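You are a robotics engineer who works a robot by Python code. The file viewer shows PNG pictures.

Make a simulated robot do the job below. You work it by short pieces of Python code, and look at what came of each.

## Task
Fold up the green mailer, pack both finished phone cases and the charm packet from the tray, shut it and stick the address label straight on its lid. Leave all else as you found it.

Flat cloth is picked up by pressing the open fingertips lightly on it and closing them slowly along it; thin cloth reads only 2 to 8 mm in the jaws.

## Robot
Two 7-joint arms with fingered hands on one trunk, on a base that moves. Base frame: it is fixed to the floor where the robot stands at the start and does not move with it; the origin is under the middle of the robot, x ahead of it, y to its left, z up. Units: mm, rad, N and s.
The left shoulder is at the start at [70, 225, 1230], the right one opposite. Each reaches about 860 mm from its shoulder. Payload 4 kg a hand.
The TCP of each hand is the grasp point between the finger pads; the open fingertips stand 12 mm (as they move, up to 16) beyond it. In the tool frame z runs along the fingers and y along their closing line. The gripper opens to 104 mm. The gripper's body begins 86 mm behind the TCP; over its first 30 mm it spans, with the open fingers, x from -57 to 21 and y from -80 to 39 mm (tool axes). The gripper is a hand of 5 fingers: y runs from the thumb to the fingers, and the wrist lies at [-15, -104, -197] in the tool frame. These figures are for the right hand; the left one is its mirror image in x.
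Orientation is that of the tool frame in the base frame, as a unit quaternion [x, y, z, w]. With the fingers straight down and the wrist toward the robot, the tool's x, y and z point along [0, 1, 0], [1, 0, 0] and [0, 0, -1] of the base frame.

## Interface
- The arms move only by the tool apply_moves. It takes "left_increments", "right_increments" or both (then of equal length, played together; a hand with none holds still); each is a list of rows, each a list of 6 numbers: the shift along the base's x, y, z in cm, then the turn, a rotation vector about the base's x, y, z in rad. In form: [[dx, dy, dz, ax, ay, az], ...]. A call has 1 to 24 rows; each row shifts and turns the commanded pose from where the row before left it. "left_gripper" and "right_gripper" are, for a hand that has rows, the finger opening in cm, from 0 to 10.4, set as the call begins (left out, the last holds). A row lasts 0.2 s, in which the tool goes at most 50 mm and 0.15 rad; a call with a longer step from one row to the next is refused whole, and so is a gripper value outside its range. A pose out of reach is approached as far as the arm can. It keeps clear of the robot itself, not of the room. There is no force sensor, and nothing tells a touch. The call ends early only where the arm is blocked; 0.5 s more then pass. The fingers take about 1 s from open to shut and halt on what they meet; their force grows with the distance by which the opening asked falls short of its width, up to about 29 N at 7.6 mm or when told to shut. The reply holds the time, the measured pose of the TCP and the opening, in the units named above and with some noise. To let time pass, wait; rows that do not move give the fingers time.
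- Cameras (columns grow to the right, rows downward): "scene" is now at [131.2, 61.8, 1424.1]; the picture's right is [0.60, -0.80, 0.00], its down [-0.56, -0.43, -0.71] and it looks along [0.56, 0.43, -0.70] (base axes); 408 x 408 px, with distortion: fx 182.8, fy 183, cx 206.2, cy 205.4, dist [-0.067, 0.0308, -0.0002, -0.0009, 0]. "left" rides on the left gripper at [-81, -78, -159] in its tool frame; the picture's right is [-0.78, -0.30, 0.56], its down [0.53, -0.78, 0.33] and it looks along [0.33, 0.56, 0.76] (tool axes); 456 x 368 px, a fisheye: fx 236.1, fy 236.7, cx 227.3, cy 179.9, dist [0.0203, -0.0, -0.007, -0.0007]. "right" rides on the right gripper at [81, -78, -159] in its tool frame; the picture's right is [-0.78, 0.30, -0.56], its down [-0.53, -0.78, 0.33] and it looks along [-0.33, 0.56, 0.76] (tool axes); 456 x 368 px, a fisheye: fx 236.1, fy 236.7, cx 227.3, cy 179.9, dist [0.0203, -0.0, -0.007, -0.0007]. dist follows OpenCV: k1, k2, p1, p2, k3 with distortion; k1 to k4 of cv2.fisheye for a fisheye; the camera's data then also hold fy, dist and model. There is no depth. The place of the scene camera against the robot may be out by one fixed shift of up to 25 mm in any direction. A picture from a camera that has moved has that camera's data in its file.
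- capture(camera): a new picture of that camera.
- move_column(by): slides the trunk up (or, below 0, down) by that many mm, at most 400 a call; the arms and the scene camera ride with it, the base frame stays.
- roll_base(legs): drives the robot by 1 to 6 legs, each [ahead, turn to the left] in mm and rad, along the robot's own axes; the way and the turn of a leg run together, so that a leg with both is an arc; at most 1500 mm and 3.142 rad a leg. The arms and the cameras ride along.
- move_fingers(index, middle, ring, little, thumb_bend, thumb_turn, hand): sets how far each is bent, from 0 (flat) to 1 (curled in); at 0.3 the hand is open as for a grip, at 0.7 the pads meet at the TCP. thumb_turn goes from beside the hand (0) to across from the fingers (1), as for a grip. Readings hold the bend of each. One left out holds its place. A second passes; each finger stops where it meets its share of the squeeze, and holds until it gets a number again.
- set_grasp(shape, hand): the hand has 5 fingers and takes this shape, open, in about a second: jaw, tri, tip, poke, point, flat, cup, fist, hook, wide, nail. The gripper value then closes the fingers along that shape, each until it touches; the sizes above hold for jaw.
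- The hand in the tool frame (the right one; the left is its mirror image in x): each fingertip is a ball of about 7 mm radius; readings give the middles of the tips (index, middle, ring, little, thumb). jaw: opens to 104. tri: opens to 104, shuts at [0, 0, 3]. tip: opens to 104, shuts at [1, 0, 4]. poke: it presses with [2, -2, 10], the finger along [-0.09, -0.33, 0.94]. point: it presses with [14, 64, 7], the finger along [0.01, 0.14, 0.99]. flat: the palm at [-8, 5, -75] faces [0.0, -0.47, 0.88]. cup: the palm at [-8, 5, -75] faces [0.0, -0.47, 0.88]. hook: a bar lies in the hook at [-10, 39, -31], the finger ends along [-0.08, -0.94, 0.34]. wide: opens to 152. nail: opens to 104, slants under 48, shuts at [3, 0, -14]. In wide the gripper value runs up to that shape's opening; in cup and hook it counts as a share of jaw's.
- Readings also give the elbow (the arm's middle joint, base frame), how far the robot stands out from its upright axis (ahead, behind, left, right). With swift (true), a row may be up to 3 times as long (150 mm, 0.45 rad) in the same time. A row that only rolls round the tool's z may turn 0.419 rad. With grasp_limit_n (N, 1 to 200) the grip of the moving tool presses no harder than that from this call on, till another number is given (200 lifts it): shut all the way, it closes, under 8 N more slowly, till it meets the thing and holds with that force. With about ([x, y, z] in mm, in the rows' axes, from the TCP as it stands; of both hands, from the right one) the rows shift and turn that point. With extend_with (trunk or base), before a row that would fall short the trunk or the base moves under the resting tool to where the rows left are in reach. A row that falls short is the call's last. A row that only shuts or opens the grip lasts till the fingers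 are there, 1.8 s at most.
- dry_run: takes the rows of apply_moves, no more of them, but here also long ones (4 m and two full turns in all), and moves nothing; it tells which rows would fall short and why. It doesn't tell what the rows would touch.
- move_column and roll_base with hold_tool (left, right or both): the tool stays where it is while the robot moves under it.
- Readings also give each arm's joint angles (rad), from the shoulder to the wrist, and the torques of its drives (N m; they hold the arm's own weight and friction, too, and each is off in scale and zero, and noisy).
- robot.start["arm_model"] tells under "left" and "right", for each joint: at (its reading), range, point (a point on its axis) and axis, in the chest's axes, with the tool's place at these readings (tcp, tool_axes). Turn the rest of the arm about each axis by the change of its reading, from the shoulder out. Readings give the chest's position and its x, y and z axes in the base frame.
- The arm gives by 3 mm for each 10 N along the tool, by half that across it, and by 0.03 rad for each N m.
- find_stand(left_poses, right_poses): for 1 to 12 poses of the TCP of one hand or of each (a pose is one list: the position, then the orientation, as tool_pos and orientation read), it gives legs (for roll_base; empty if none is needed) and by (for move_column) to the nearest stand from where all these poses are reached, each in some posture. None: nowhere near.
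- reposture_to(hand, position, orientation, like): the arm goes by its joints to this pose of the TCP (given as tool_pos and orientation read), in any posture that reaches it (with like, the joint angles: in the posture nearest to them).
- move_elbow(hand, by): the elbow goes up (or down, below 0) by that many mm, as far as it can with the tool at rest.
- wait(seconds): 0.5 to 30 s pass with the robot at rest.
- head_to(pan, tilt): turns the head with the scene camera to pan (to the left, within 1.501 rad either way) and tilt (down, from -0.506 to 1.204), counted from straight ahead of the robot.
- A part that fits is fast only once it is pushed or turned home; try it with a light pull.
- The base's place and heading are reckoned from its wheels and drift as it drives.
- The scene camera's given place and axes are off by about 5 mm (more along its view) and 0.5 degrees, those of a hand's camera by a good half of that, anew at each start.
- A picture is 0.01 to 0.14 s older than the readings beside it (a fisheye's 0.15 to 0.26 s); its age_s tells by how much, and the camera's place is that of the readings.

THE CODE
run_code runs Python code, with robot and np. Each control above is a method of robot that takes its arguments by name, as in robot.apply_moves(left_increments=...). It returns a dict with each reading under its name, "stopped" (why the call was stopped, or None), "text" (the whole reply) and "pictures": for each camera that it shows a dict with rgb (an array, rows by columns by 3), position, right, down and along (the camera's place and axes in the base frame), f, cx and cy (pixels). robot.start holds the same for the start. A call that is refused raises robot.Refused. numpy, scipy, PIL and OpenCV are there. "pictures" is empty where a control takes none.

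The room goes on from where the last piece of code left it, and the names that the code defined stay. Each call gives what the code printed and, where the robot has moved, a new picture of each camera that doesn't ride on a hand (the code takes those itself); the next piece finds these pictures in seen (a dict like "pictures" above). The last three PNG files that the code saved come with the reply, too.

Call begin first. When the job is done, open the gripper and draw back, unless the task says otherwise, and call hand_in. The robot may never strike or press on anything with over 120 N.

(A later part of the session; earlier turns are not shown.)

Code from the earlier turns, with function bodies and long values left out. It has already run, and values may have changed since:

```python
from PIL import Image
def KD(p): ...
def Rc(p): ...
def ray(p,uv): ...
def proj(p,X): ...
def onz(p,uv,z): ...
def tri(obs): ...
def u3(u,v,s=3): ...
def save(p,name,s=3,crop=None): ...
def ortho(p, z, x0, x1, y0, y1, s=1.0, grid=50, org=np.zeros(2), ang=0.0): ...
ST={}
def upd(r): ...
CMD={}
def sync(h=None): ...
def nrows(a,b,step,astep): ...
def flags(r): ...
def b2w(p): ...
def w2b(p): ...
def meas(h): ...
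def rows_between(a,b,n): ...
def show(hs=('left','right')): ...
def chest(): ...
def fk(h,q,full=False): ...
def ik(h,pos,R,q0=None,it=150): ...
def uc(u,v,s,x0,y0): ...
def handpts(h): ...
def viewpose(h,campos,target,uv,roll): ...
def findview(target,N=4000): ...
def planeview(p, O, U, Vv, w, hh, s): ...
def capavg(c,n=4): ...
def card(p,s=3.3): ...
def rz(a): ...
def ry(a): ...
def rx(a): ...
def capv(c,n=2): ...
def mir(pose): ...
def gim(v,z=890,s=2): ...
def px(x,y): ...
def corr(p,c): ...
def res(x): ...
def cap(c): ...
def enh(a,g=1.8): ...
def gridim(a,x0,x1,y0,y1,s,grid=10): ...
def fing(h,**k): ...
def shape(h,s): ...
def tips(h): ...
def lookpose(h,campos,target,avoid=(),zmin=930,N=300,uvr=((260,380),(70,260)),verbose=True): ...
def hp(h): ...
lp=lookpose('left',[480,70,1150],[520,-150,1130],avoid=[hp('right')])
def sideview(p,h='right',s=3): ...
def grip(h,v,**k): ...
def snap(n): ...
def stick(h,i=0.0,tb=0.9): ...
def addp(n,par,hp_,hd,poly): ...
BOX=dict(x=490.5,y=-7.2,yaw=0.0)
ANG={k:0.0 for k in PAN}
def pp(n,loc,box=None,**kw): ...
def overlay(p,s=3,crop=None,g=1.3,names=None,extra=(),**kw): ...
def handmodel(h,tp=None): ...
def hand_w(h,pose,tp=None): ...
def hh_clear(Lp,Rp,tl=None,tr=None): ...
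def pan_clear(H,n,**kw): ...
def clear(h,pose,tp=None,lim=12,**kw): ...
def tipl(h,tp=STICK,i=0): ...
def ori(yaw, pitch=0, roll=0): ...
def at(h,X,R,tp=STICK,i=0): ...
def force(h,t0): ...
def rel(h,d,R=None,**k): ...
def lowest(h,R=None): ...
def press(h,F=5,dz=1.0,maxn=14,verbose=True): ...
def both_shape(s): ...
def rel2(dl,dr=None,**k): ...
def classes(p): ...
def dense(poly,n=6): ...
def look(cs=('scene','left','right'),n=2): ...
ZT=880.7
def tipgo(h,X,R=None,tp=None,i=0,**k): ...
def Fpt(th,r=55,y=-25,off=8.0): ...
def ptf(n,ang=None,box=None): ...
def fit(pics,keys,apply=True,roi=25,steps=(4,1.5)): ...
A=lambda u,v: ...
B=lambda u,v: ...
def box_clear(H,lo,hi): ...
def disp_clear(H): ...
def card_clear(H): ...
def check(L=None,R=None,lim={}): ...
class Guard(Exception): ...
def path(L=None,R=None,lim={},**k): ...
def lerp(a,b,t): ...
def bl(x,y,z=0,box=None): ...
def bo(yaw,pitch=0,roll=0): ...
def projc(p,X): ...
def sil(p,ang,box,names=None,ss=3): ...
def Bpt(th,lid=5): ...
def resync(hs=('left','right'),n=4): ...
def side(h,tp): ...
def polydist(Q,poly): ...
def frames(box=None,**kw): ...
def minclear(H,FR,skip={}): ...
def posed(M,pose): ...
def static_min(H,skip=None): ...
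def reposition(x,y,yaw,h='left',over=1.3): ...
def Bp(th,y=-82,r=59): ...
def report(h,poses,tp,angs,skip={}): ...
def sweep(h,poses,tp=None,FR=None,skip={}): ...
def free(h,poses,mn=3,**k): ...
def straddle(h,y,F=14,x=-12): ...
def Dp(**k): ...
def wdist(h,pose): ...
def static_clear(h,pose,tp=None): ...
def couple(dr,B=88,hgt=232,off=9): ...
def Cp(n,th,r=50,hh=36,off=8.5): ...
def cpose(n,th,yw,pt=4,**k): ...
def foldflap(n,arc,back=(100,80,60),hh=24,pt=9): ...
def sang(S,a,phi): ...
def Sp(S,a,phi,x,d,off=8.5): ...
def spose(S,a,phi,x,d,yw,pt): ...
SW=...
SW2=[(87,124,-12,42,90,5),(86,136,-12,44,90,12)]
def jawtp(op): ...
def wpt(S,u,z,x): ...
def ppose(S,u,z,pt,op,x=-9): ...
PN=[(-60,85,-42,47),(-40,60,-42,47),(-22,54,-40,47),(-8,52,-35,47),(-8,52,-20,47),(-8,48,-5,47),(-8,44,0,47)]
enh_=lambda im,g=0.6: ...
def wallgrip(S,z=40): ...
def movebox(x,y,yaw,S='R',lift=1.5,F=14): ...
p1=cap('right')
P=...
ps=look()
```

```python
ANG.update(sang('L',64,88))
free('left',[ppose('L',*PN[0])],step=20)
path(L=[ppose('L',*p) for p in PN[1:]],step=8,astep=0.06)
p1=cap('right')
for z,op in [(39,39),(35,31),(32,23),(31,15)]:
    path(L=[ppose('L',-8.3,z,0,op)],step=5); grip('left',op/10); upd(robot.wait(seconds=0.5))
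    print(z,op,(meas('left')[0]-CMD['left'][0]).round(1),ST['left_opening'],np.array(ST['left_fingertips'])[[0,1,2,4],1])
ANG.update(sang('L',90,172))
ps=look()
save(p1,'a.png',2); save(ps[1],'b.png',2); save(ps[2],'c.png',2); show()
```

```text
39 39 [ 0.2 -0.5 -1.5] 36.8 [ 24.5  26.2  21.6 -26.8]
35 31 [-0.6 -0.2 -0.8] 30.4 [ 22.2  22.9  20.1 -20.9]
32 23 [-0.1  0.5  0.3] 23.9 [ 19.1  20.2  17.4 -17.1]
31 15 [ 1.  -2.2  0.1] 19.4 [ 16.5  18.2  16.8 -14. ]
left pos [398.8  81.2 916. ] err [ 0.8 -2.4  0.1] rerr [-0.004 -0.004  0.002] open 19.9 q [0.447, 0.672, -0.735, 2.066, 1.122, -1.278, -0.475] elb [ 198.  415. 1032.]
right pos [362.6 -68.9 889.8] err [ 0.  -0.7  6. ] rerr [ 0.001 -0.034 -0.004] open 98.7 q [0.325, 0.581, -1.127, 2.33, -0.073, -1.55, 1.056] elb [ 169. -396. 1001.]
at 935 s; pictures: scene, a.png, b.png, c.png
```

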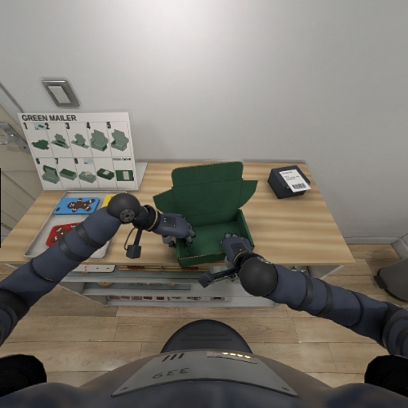

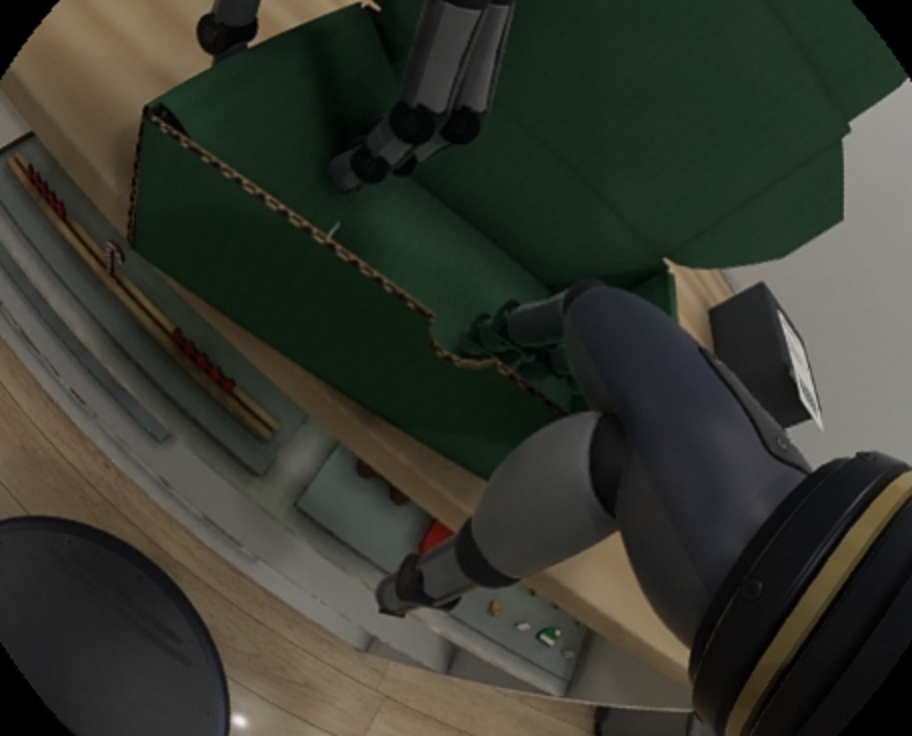

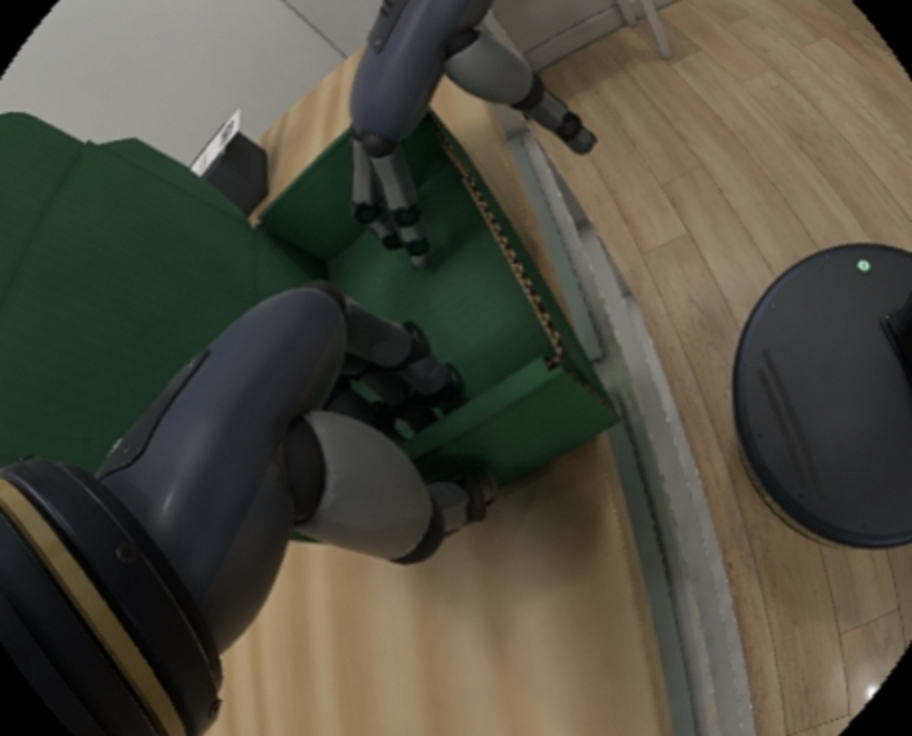

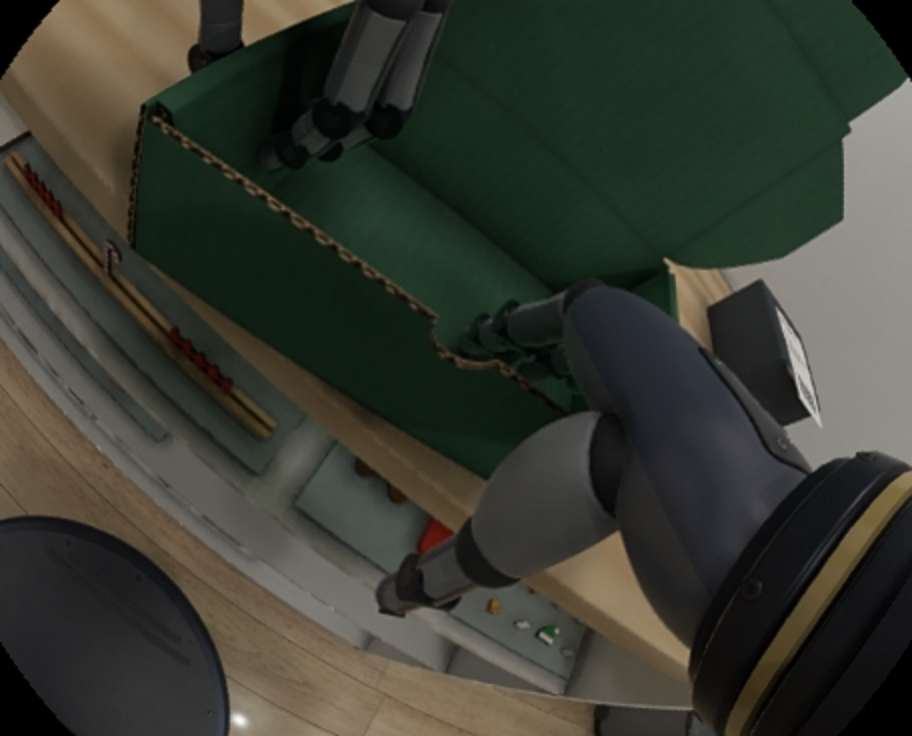

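```python
for z,op,g in [(30,11,9),(30,8,3),(30,7,0)]:
    path(L=[ppose('L',-8.3,z,0,op)],step=5); grip('left',g/10); upd(robot.wait(seconds=0.8))
    print(z,op,(meas('left')[0]-CMD['left'][0]).round(1),ST['left_opening'],np.array(ST['left_fingertips'])[[0,1,2,4],1])
ANG.update(sang('L',90,180)); ANG.update(FL=90,BL=90)
p1=capavg('right',2)
grip('left',4.0); upd(robot.wait(seconds=0.8))
ps=look()
save(p1,'a.png',2); save(ps[1],'b.png',2); save(ps[2],'c.png',2); show()
```

```text
30 11 [ 0.6 -2.   0.4] 17.5 [ 15.3  16.8  16.9 -12.3]
30 8 [ 0.5 -4.   0.7] 17.3 [ 14.1  15.5  15.  -11.2]
30 7 [-0.4 -0.8 -1. ] 12.5 [10.9 12.1 11.6 -7.3]
left pos [397.7  85.4 913.3] err [ 0.3 -2.1 -1.6] rerr [-0.002  0.002 -0.   ] open 40.2 q [0.443, 0.682, -0.733, 2.063, 1.129, -1.278, -0.482] elb [ 200.  418. 1038.]
right pos [362.7 -68.9 890. ] err [ 0.1 -0.7  6.2] rerr [ 0.004 -0.031 -0.007] open 98.9 q [0.325, 0.581, -1.127, 2.332, -0.075, -1.552, 1.056] elb [ 169. -396. 1001.]
at 945 s; pictures: scene, a.png, b.png, c.png
```

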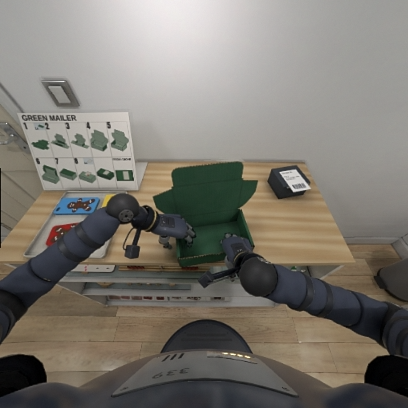

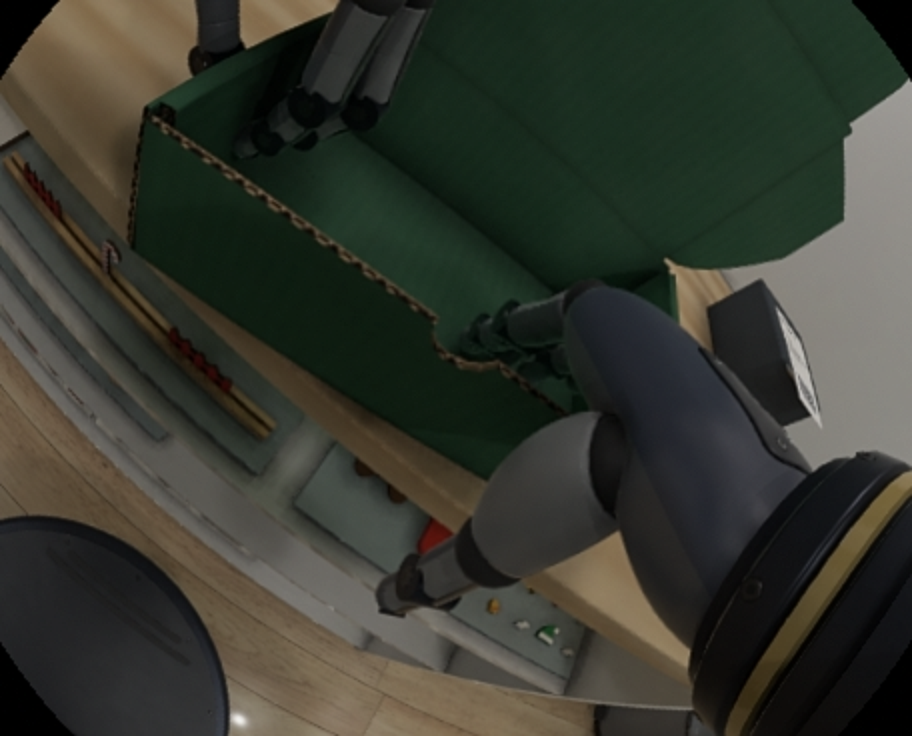

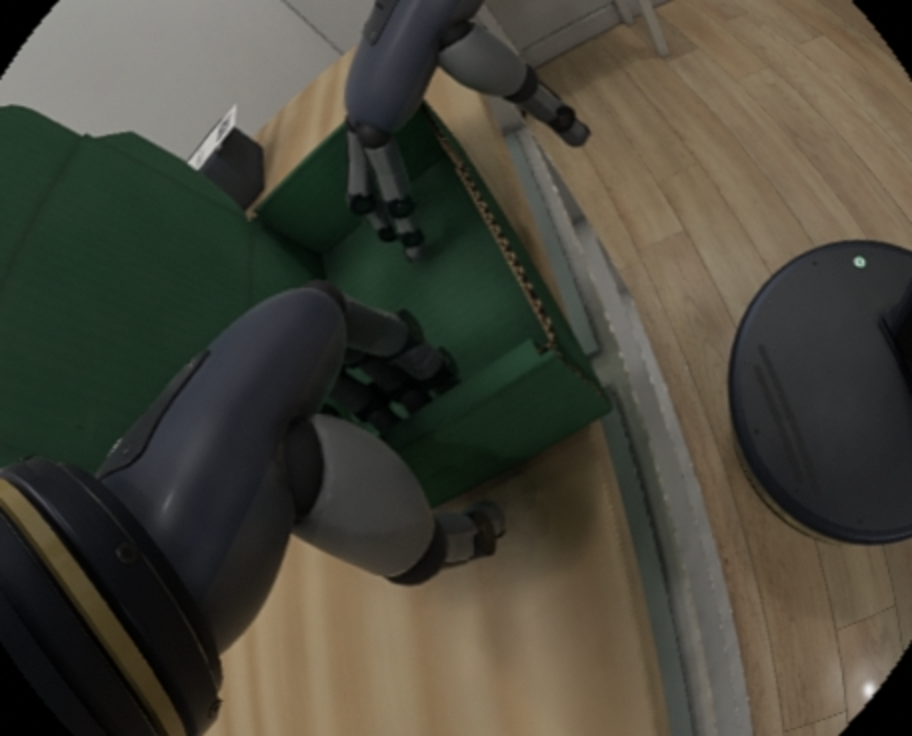

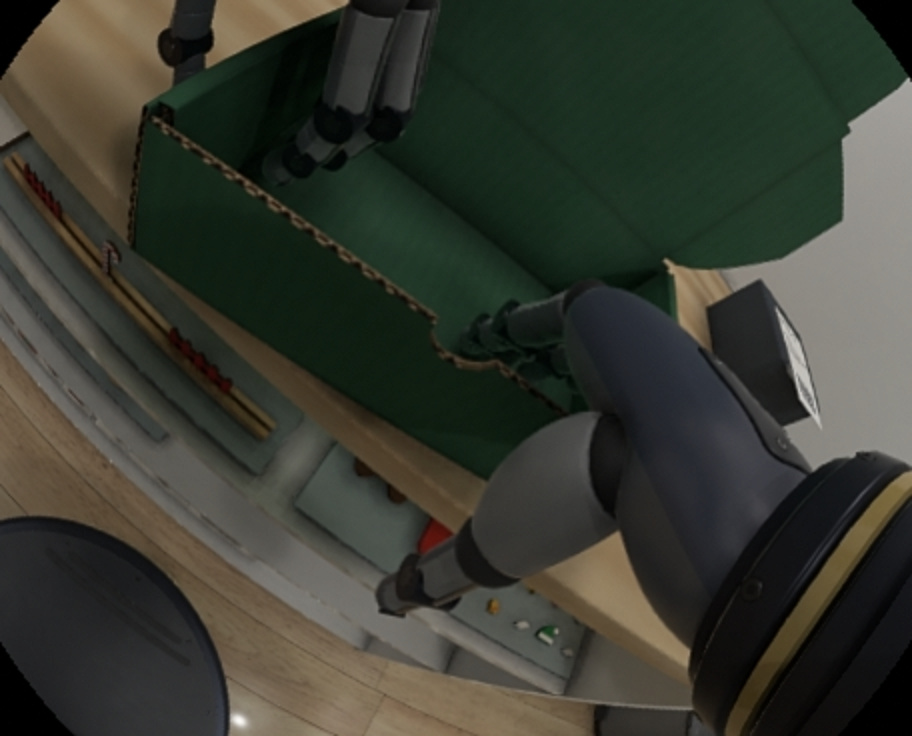

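```python
rel('left',[0,0,75],step=15)
rel('left',[-5,70,30],step=25)
rel('right',[0,0,14],step=7); rel('right',[0,0,80],step=15)
resync()
ps=look()
fit(ps,['x','y','yaw','B','lid','DR','DL'])
overlay(ps[0],4,(110,140,290,290)).save('a.png')
def gam(n,g=0.6): enh_(Image.open(n).convert('RGB'),g).save(n)
save(ps[1],'b.png',2); gam('b.png'); save(ps[2],'c.png',2); gam('c.png'); show()
```

```text
resync left [ 1.6 -1.2 -2.1]
fit 1937 -> 1170 {'x': 427.7, 'y': -18.8, 'yaw': 0.164, 'B': 84.5, 'lid': 3.2, 'DR': -12.8, 'DL': 4.4}
left pos [ 394.1  156.3 1017.8] err [0. 0. 0.] rerr [-0.  0.  0.] open 40.2 q [0.539, 0.89, -0.511, 2.199, 1.454, -1.422, -0.454] elb [ 193.  474. 1093.]
right pos [361.5 -68.6 976.3] err [-0.1 -0.1 -0. ] rerr [ 0. -0. -0.] open 98.8 q [0.475, 0.482, -1.011, 2.491, 0.136, -1.873, 0.986] elb [ 215. -368. 1007.]
at 953 s; pictures: scene, a.png, b.png, c.png
```

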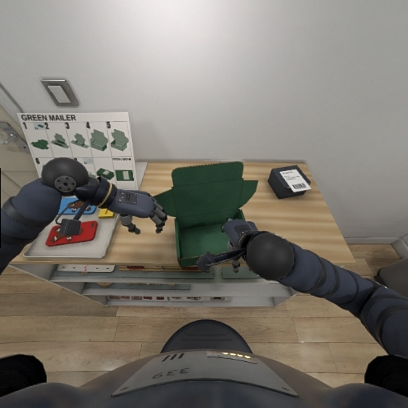

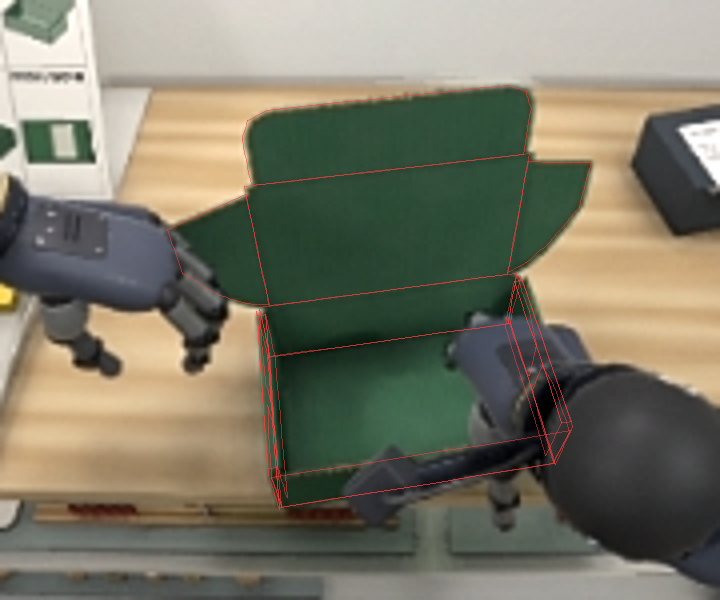

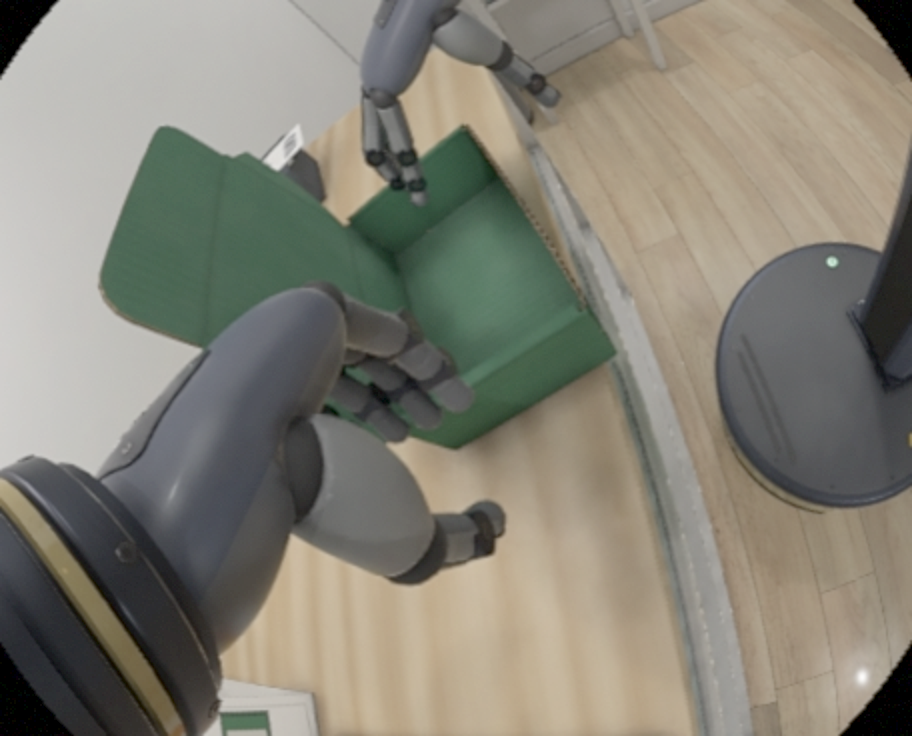

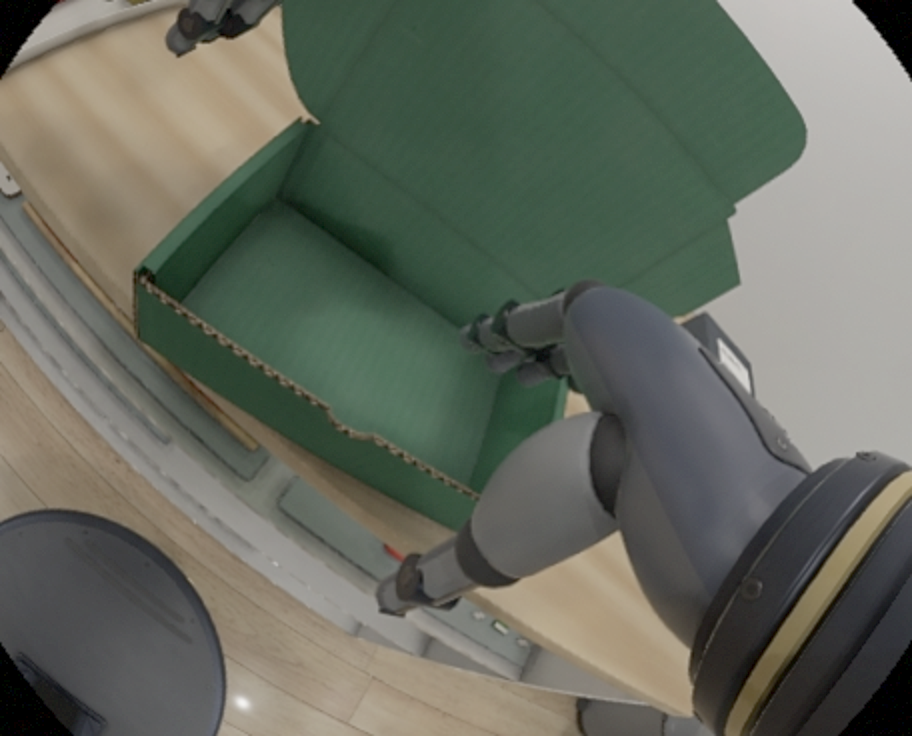

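```python
ANG['F']=87
grip('right',5.0)
free('left',[(np.array([420,250,1020.]),ori(-60,0))],step=25)
reposition(478,0,0.0,h='right')
free('right',[(np.array([420,-120,1010.]),ori(20,0)),(np.array([430,-250,1010.]),ori(30,0))],step=30)
lp=lookpose('left',[470,400,1170],[530,470,890],zmin=990,avoid=[pp('DL',[200,160,0]),pp('T',[330,96,0])]); print(lp)
```

```text
Traceback (most recent call last):
  File "code122", line 4, in <module>
    reposition(478,0,0.0,h='right')
    ~~~~~~~~~~^^^^^^^^^^^^^^^^^^^^^
  File "code65", line 6, in reposition
    path(**{K:[(np.r_[CMD[h][0][:2],max(CMD[h][0][2],G[2]+95)],None),(G+[0,0,95],Rl)]},**{h[0]+'g':5.0})
    ~~~~^^^^^^^^^^^^^^^^^^^^^^^^^^^^^^^^^^^^^^^^^^^^^^^^^^^^^^^^^^^^^^^^^^^^^^^^^^^^^^^^^^^^^^^^^^^^^^^^
  File "code47", line 34, in path
    if w: raise Guard(str(w))
          ^^^^^^^^^^^^^^^^^^^
Guard: {('right', 'near'): (np.float64(-4.5), 0, 3, 3)}
at 956 s; pictures: scene
```

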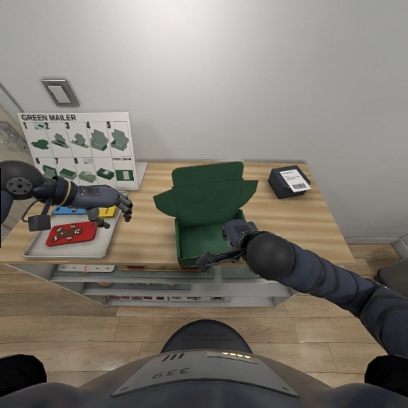

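```python
r=upd(robot.move_column(by=70)); resync(); show()
G=pp('F',[-69-27,0,0]); Rl=rz(BOX['yaw']+0.12)*ori(0,0)
print(wdist('right',CMD['right']))
```

```text
resync left [-0.7 -0.8 69.9]
resync right [-0.5  0.4 70.2]
left pos [ 419.4  249.3 1089.9] err [0.1 0.1 0. ] rerr [0. 0. 0.] open 40.2 q [0.302, 1.133, -0.264, 2.161, 1.484, -1.246, -0.382] elb [ 130.  520. 1208.]
right pos [ 361.2  -68.  1046.5] err [ 0.1  0.1 -0. ] rerr [ 0.  0. -0.] open 49.7 q [0.476, 0.482, -1.016, 2.491, 0.136, -1.873, 0.991] elb [ 217. -368. 1078.]
244.5186236385066
at 958 s; pictures: scene
```

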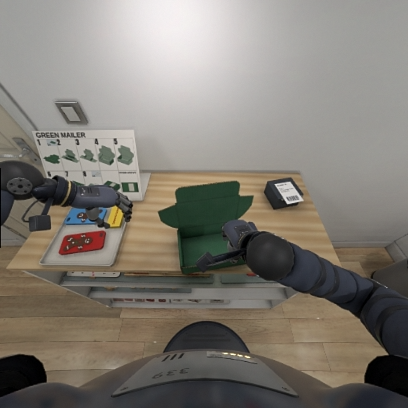

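```python
reposition(478,0,0.0,h='right')
free('right',[(np.array([425,-120,1020.]),ori(20,0)),(np.array([440,-250,1030.]),ori(35,0))],step=30)
lp=lookpose('left',[470,400,1170],[530,470,890],zmin=990,avoid=[pp('DL',[200,160,0]),pp('T',[330,96,0])]); print(lp)
ps=look(); fit(ps,['x','y','yaw'],roi=61,steps=(8,3)); fit(ps,['x','y','yaw','B','lid'])
overlay(ps[0],4,(120,150,300,300)).save('a.png'); overlay(ps[1],2).save('b.png'); overlay(ps[2],2).save('c.png')
```

```text
look [377. 257.] [ 615.  433. 1042.] [ 0.358 -0.084 -0.86 ] [ 0.706  0.987 -0.554  1.389  1.274 -1.074 -0.883] 200
(array([ 614.947,  432.85 , 1042.139]), Rotation.from_matrix(array([[ 0.726,  0.653,  0.215],
                            [ 0.597, -0.754,  0.275],
                            [ 0.342, -0.071, -0.937]])))
fit 10893 -> 715 {'x': 477.9, 'y': -14.9, 'yaw': -0.151}
fit 430 -> 387 {'x': 477.5, 'y': -14.6, 'yaw': -0.151, 'B': 84.2, 'lid': 3.0}
at 973 s; pictures: scene, a.png, b.png, c.png
```

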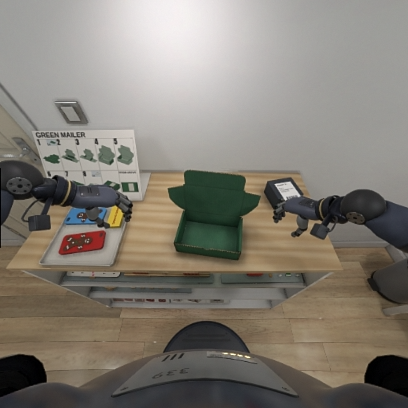

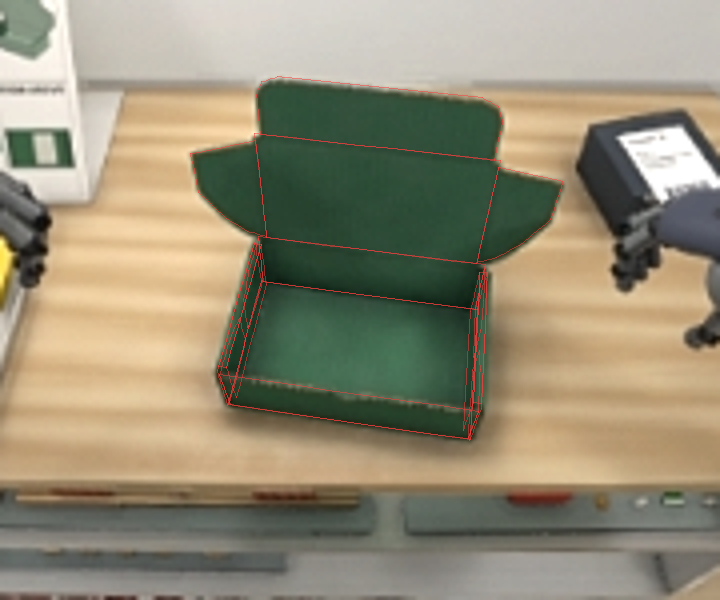

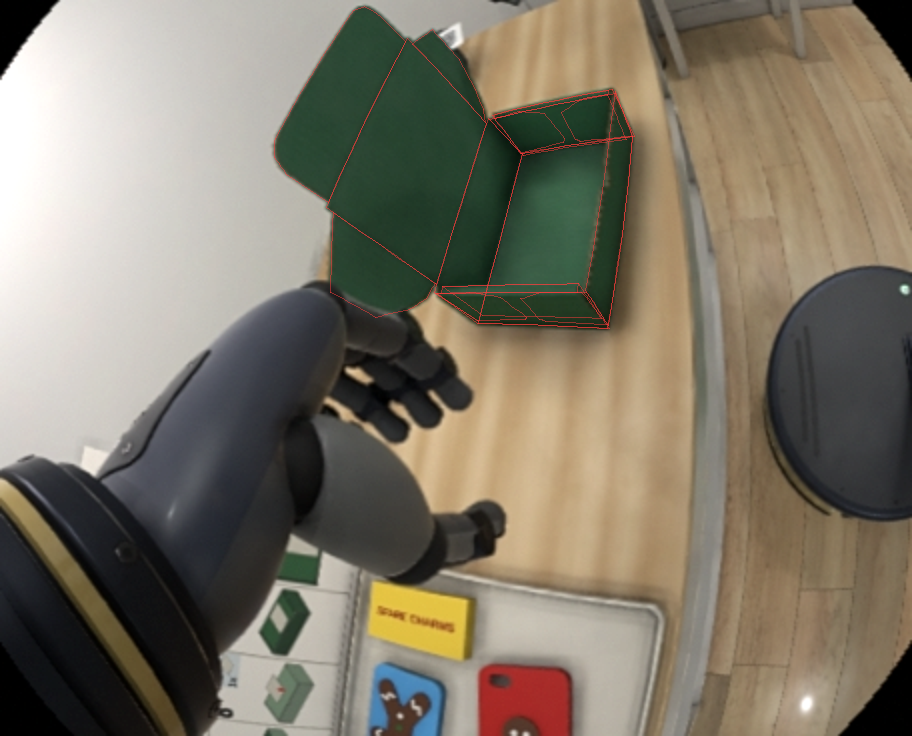

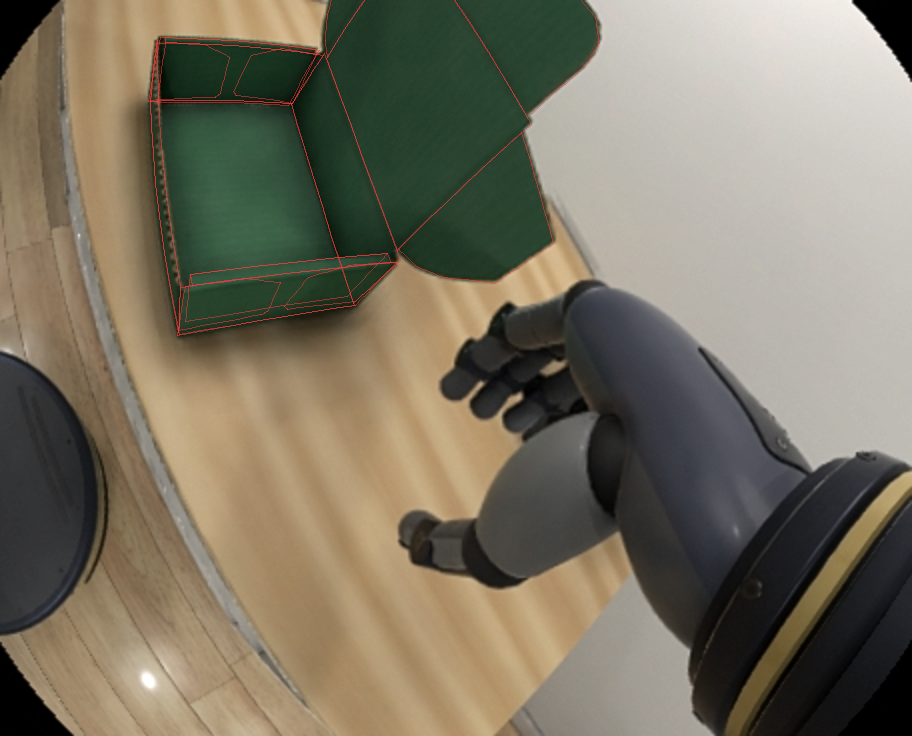

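```python
path(L=[(np.array([480,420,1060.]),ori(-55,0)),(np.array([540,560,1040.]),ori(-55,5))],step=30)
upd(robot.wait(seconds=0.5)); V1=capavg('left',3); save(V1,'a.png',2)
path(L=[(np.array([430,590,1000.]),ori(-10,-5))],step=30)
upd(robot.wait(seconds=0.5)); V2=capavg('left',3); save(V2,'b.png',2); show(['left']); print(V1['position'],V2['position'])
ortho(V1,ZT+14,350,700,300,640,2.5).save('c.png')
```

```text
left pos [ 429.2  590.4 1001.2] err [-0.8  0.4  1.2] rerr [ 0.001 -0.001  0.002] open 40.2 q [-0.569, 1.168, 0.511, 1.503, 1.635, -0.81, -0.609] elb [  19.  530. 1230.]
[ 438.445  564.526 1203.116] [ 327.178  525.675 1150.588]
at 979 s; pictures: scene, a.png, b.png, c.png
```

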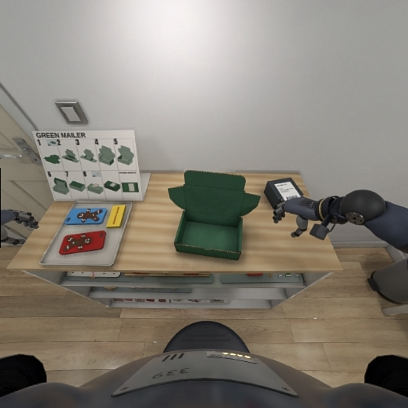

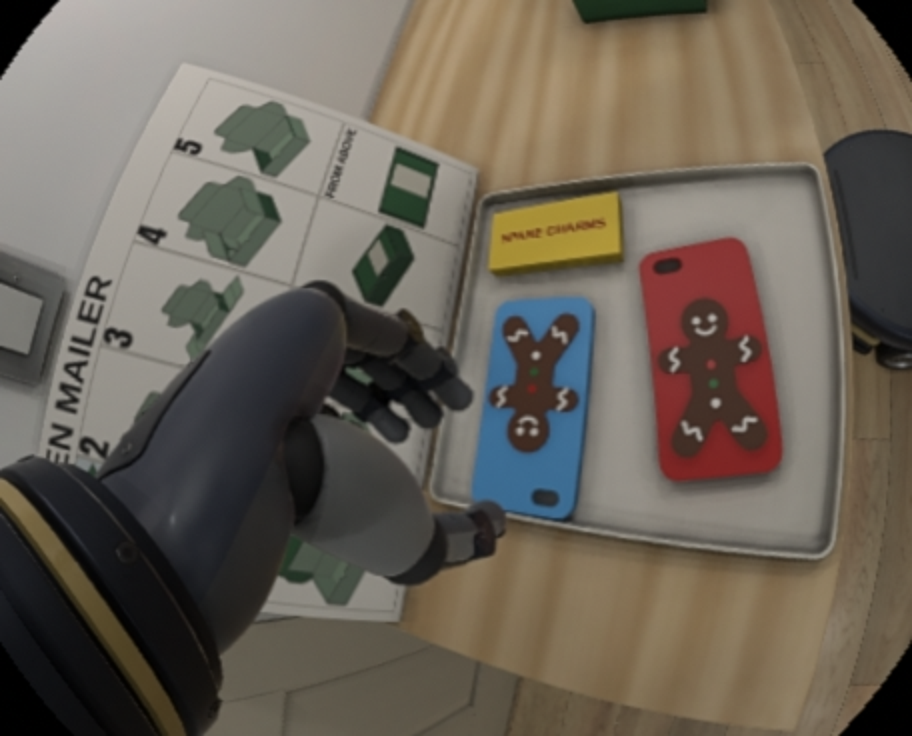

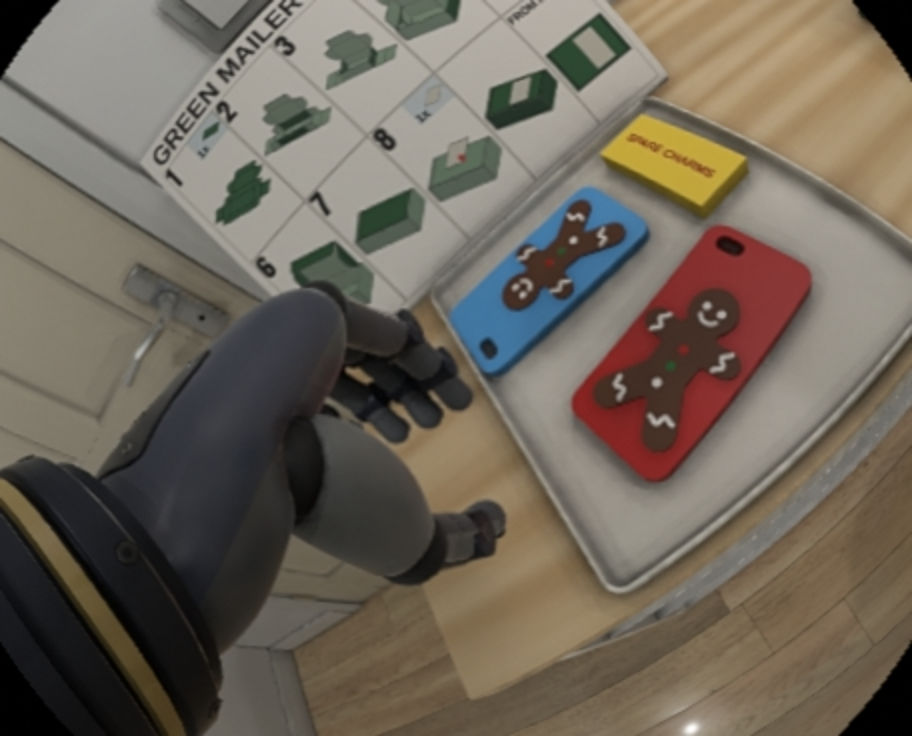

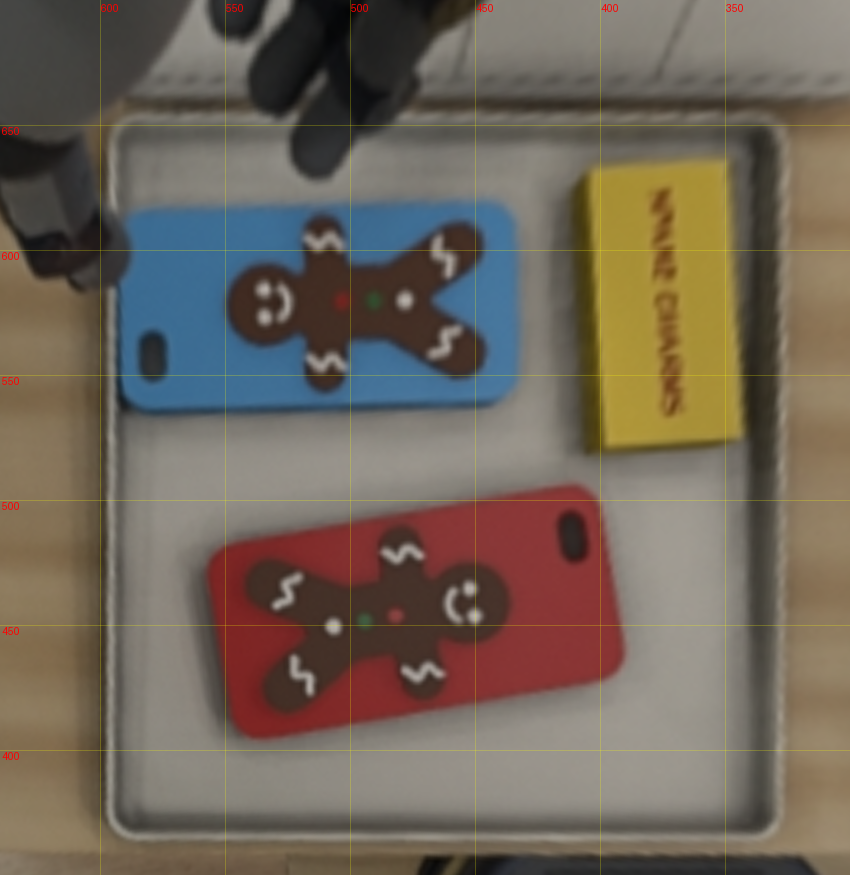

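```python
h2=lambda uv,s=2:[(uv[0]+.5)/s-.5,(uv[1]+.5)/s-.5]
for n,a,b in [('red hole',(667,266),(730,245)),('red button',(715,403),(656,382)),('red green btn',(713,383),(670,366)),('blue hole',(545,498),(488,348)),('blue button',(536,355),(574,240)),('pk FL',(489,268),(601,151)),('pk FR',(493,213),(642,114)),('pk NR',(618,193),(748,157)),('pk NL',(620,252),(707,203)),('pk NL bottom',(622,260),(703,216)),('rim',(828,556),(615,592))]:
    X,e=tri([(V1,h2(a)),(V2,h2(b))]); print(n,(X-[0,0,ZT]).round(1),e)
ortho(V2,ZT+14,350,700,300,640,2.5).save('a.png')
save(V2,'b.png',5,(215,40,420,255))
```

```text
red hole [485.8 409.1  10.2] [0.2, 0.2]
red button [449.5 506.9  13.3] [0.2, 0.2]
red green btn [451.4 494.1  12.8] [0.4, 0.4]
blue hole [557.  579.4  13.8] [0.3, 0.3]
blue button [579.3 478.   14.1] [0.1, 0.1]
pk FL [628.  405.9  20.3] [0.5, 0.5]
pk FR [634.9 350.5  16.1] [0.5, 0.5]
pk NR [523.6 344.3  15.1] [0.9, 0.9]
pk NL [521.7 394.6  11.4] [1.6, 1.6]
pk NL bottom [521.2 400.1   5.2] [0.1, 0.1]
rim [366.3 595.2  11.1] [0.4, 0.4]
at 979 s; pictures: a.png, b.png
```

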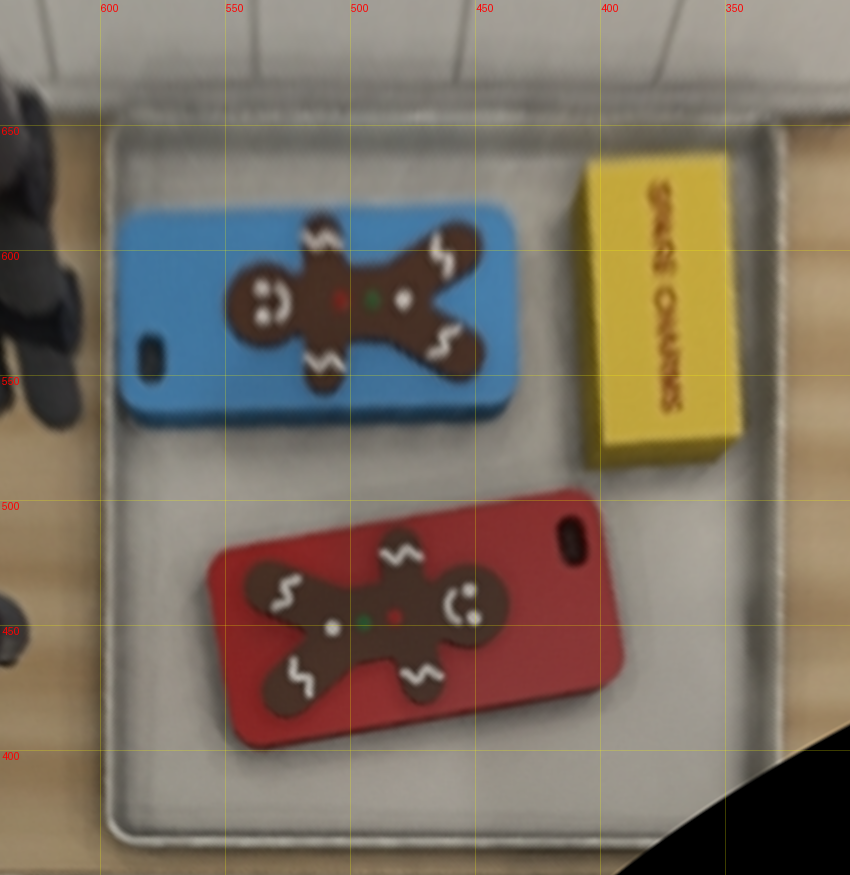

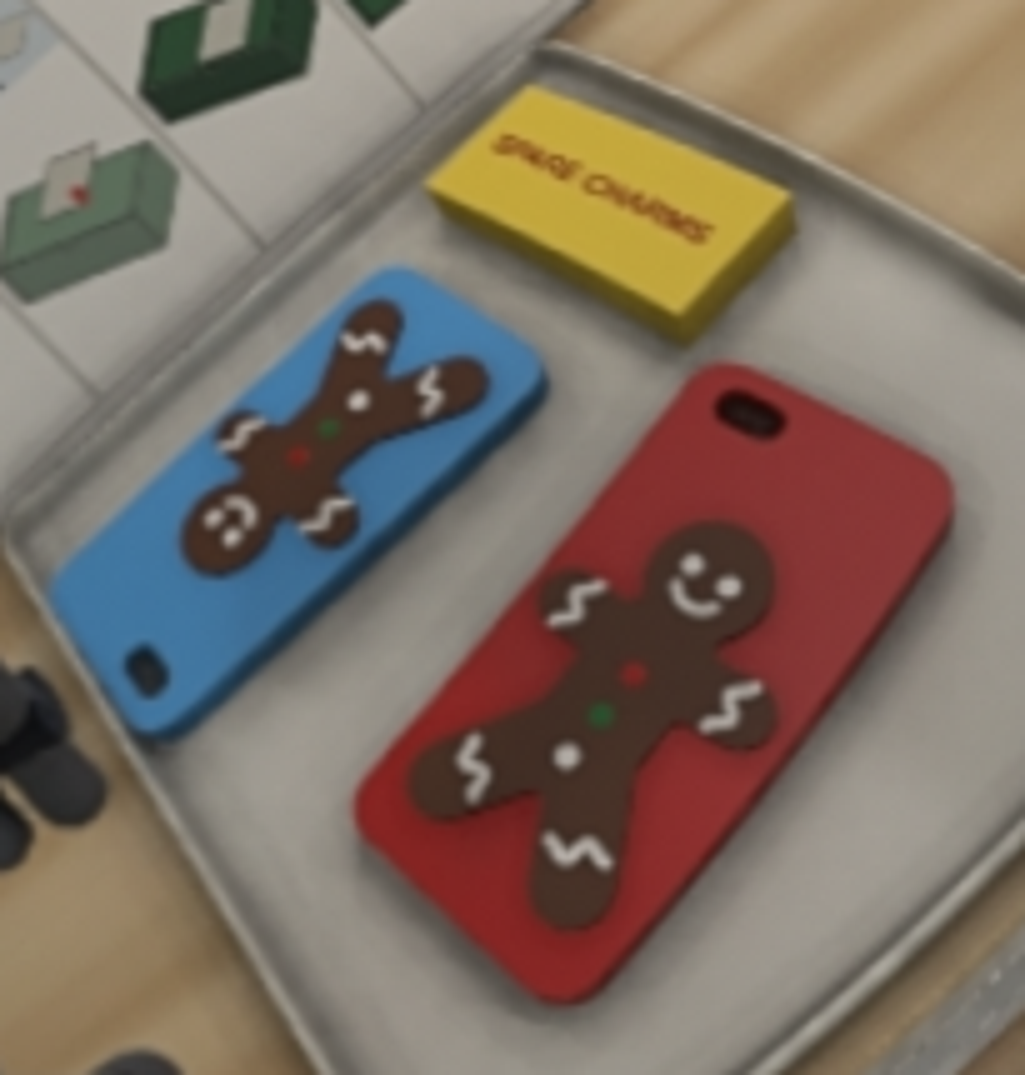

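```python
RED=np.array([455.6,473.6]); RY=9.7; BLUE=np.array([578,512.4]); BY=1.3; PK=np.array([577.3,375.5]); PY=3.5
NT=dict(tray=-99)
def gpose(c,yaw,z,roll=-3,off=2.0,pt=0):
    R=ori(yaw,pt,roll); return (np.r_[c,z]-R.apply([off,0,0]),R)
G=gpose(RED,RY-1,ZT+17)
print((G[0]+G[1].apply(side('left',jawtp(92)))-[0,0,ZT]).round(1))
G2=gpose(RED,RY-1,ZT+17,roll=3)
print((G2[0]+G2[1].apply(side('left',jawtp(92)))-[0,0,ZT]).round(1))
```

```text
[[508.5 473.5  14.5]
 [507.  490.5  12.5]
 [504.7 507.5  15.8]
 [501.  522.6  32.2]
 [403.8 463.3  15.1]]
[[508.4 473.8  13.7]
 [506.9 490.9  13.5]
 [504.7 507.4  18.6]
 [501.2 520.8  36.5]
 [403.8 463.5  14.9]]
at 979 s; pictures: none, as the robot has not moved
```

```python
G=gpose(RED,RY-1,ZT+75,roll=-1,pt=-0.8)
path(L=[G],step=30,lg=9.3)
G=gpose(RED,RY-1,ZT+21,roll=-1,pt=-0.8)
path(L=[G],step=15,lim=NT); upd(robot.wait(seconds=0.5))
p=capavg('left',2); save(p,'a.png',2)
print((tips('left')-[0,0,ZT]).round(1),ST['left_opening'])
def press2(h,F=3,dz=1.0,maxn=10,lim=NT):
    t0=np.mean([upd(robot.apply_moves(**{h+'_increments':[[0]*6]}))[h+'_joint torques'] for _ in range(2)],0)
    for i in range(maxn):
        rel(h,[0,0,-dz],lim=lim); f=force(h,t0)
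        print(round(CMD[h][0][2]-ZT,1),(tips(h)[:,2]-ZT).round(1),f.round(1))
        if f[2]>F: break
    return t0
```

```text
[[508.7 476.   18. ]
 [507.  492.7  17.5]
 [504.8 508.3  22.5]
 [502.3 524.8  38.7]
 [401.1 464.   18.3]] 92.6
at 982 s; pictures: scene, a.png
```

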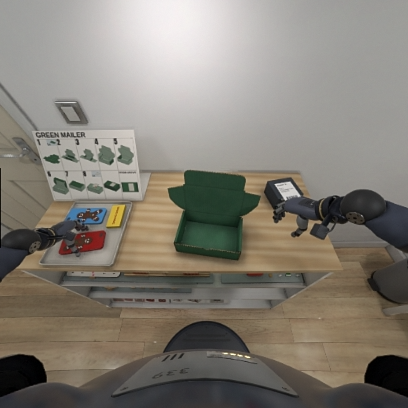

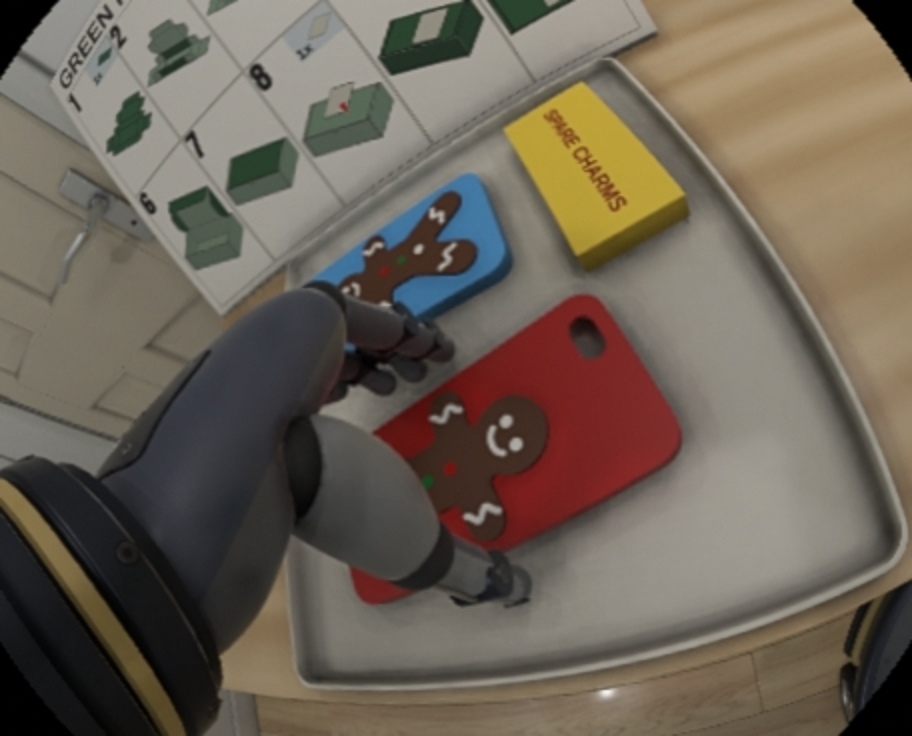

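```python
rel('left',[0,0,-4],lim=NT)
t0=press2('left',3.5,1.0,9)
```

```text
16.0 [13.  12.5 17.5 33.7 13.3] [-1.3 -0.1  1.1]
15.0 [12.3 11.8 16.8 33.  12.6] [ 0.2 -0.1  0.3]
14.0 [11.  10.5 15.5 31.7 11.3] [-0.7 -0.2  1. ]
13.0 [11.  10.5 15.5 31.8 10.9] [-1.3 -0.2  2.6]
12.0 [10.9 10.3 15.4 31.6 10.4] [-1.4 -0.2  4.6]
at 986 s; pictures: scene
```

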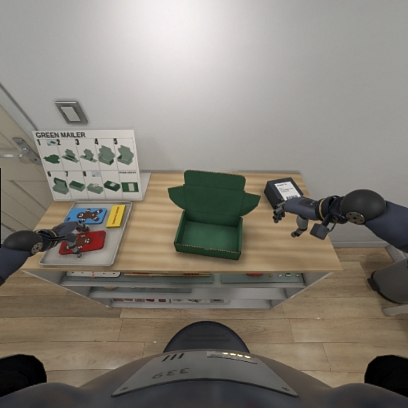

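```python
rel('left',[0,0,1.6],lim=NT)
grip('left',0,grasp_limit_n=12); upd(robot.wait(seconds=0.8)); print(ST['left_opening'],(tips('left')-[0,0,ZT]).round(1))
rel('left',[0,0,20],step=6,lim=NT); upd(robot.wait(seconds=0.6)); print(ST['left_opening'],np.array(ST['left_fingertips']).round(1))
p=capavg('left',2); save(p,'a.png',2); save(cap('scene'),'b.png',6,(30,190,140,280))
```

```text
74.6 [[501.6 472.7  11.8]
 [498.4 489.7  11.6]
 [495.7 506.4  15.4]
 [490.1 521.9  27.1]
 [412.9 465.2  11.3]]
74.7 [[ -6.6  45.3   4. ]
 [ 11.4  46.5   4.4]
 [ 27.6  44.7  -0.2]
 [ 43.5  41.7 -12.3]
 [ -0.4 -43.5   3.2]]
at 990 s; pictures: scene, a.png, b.png
```

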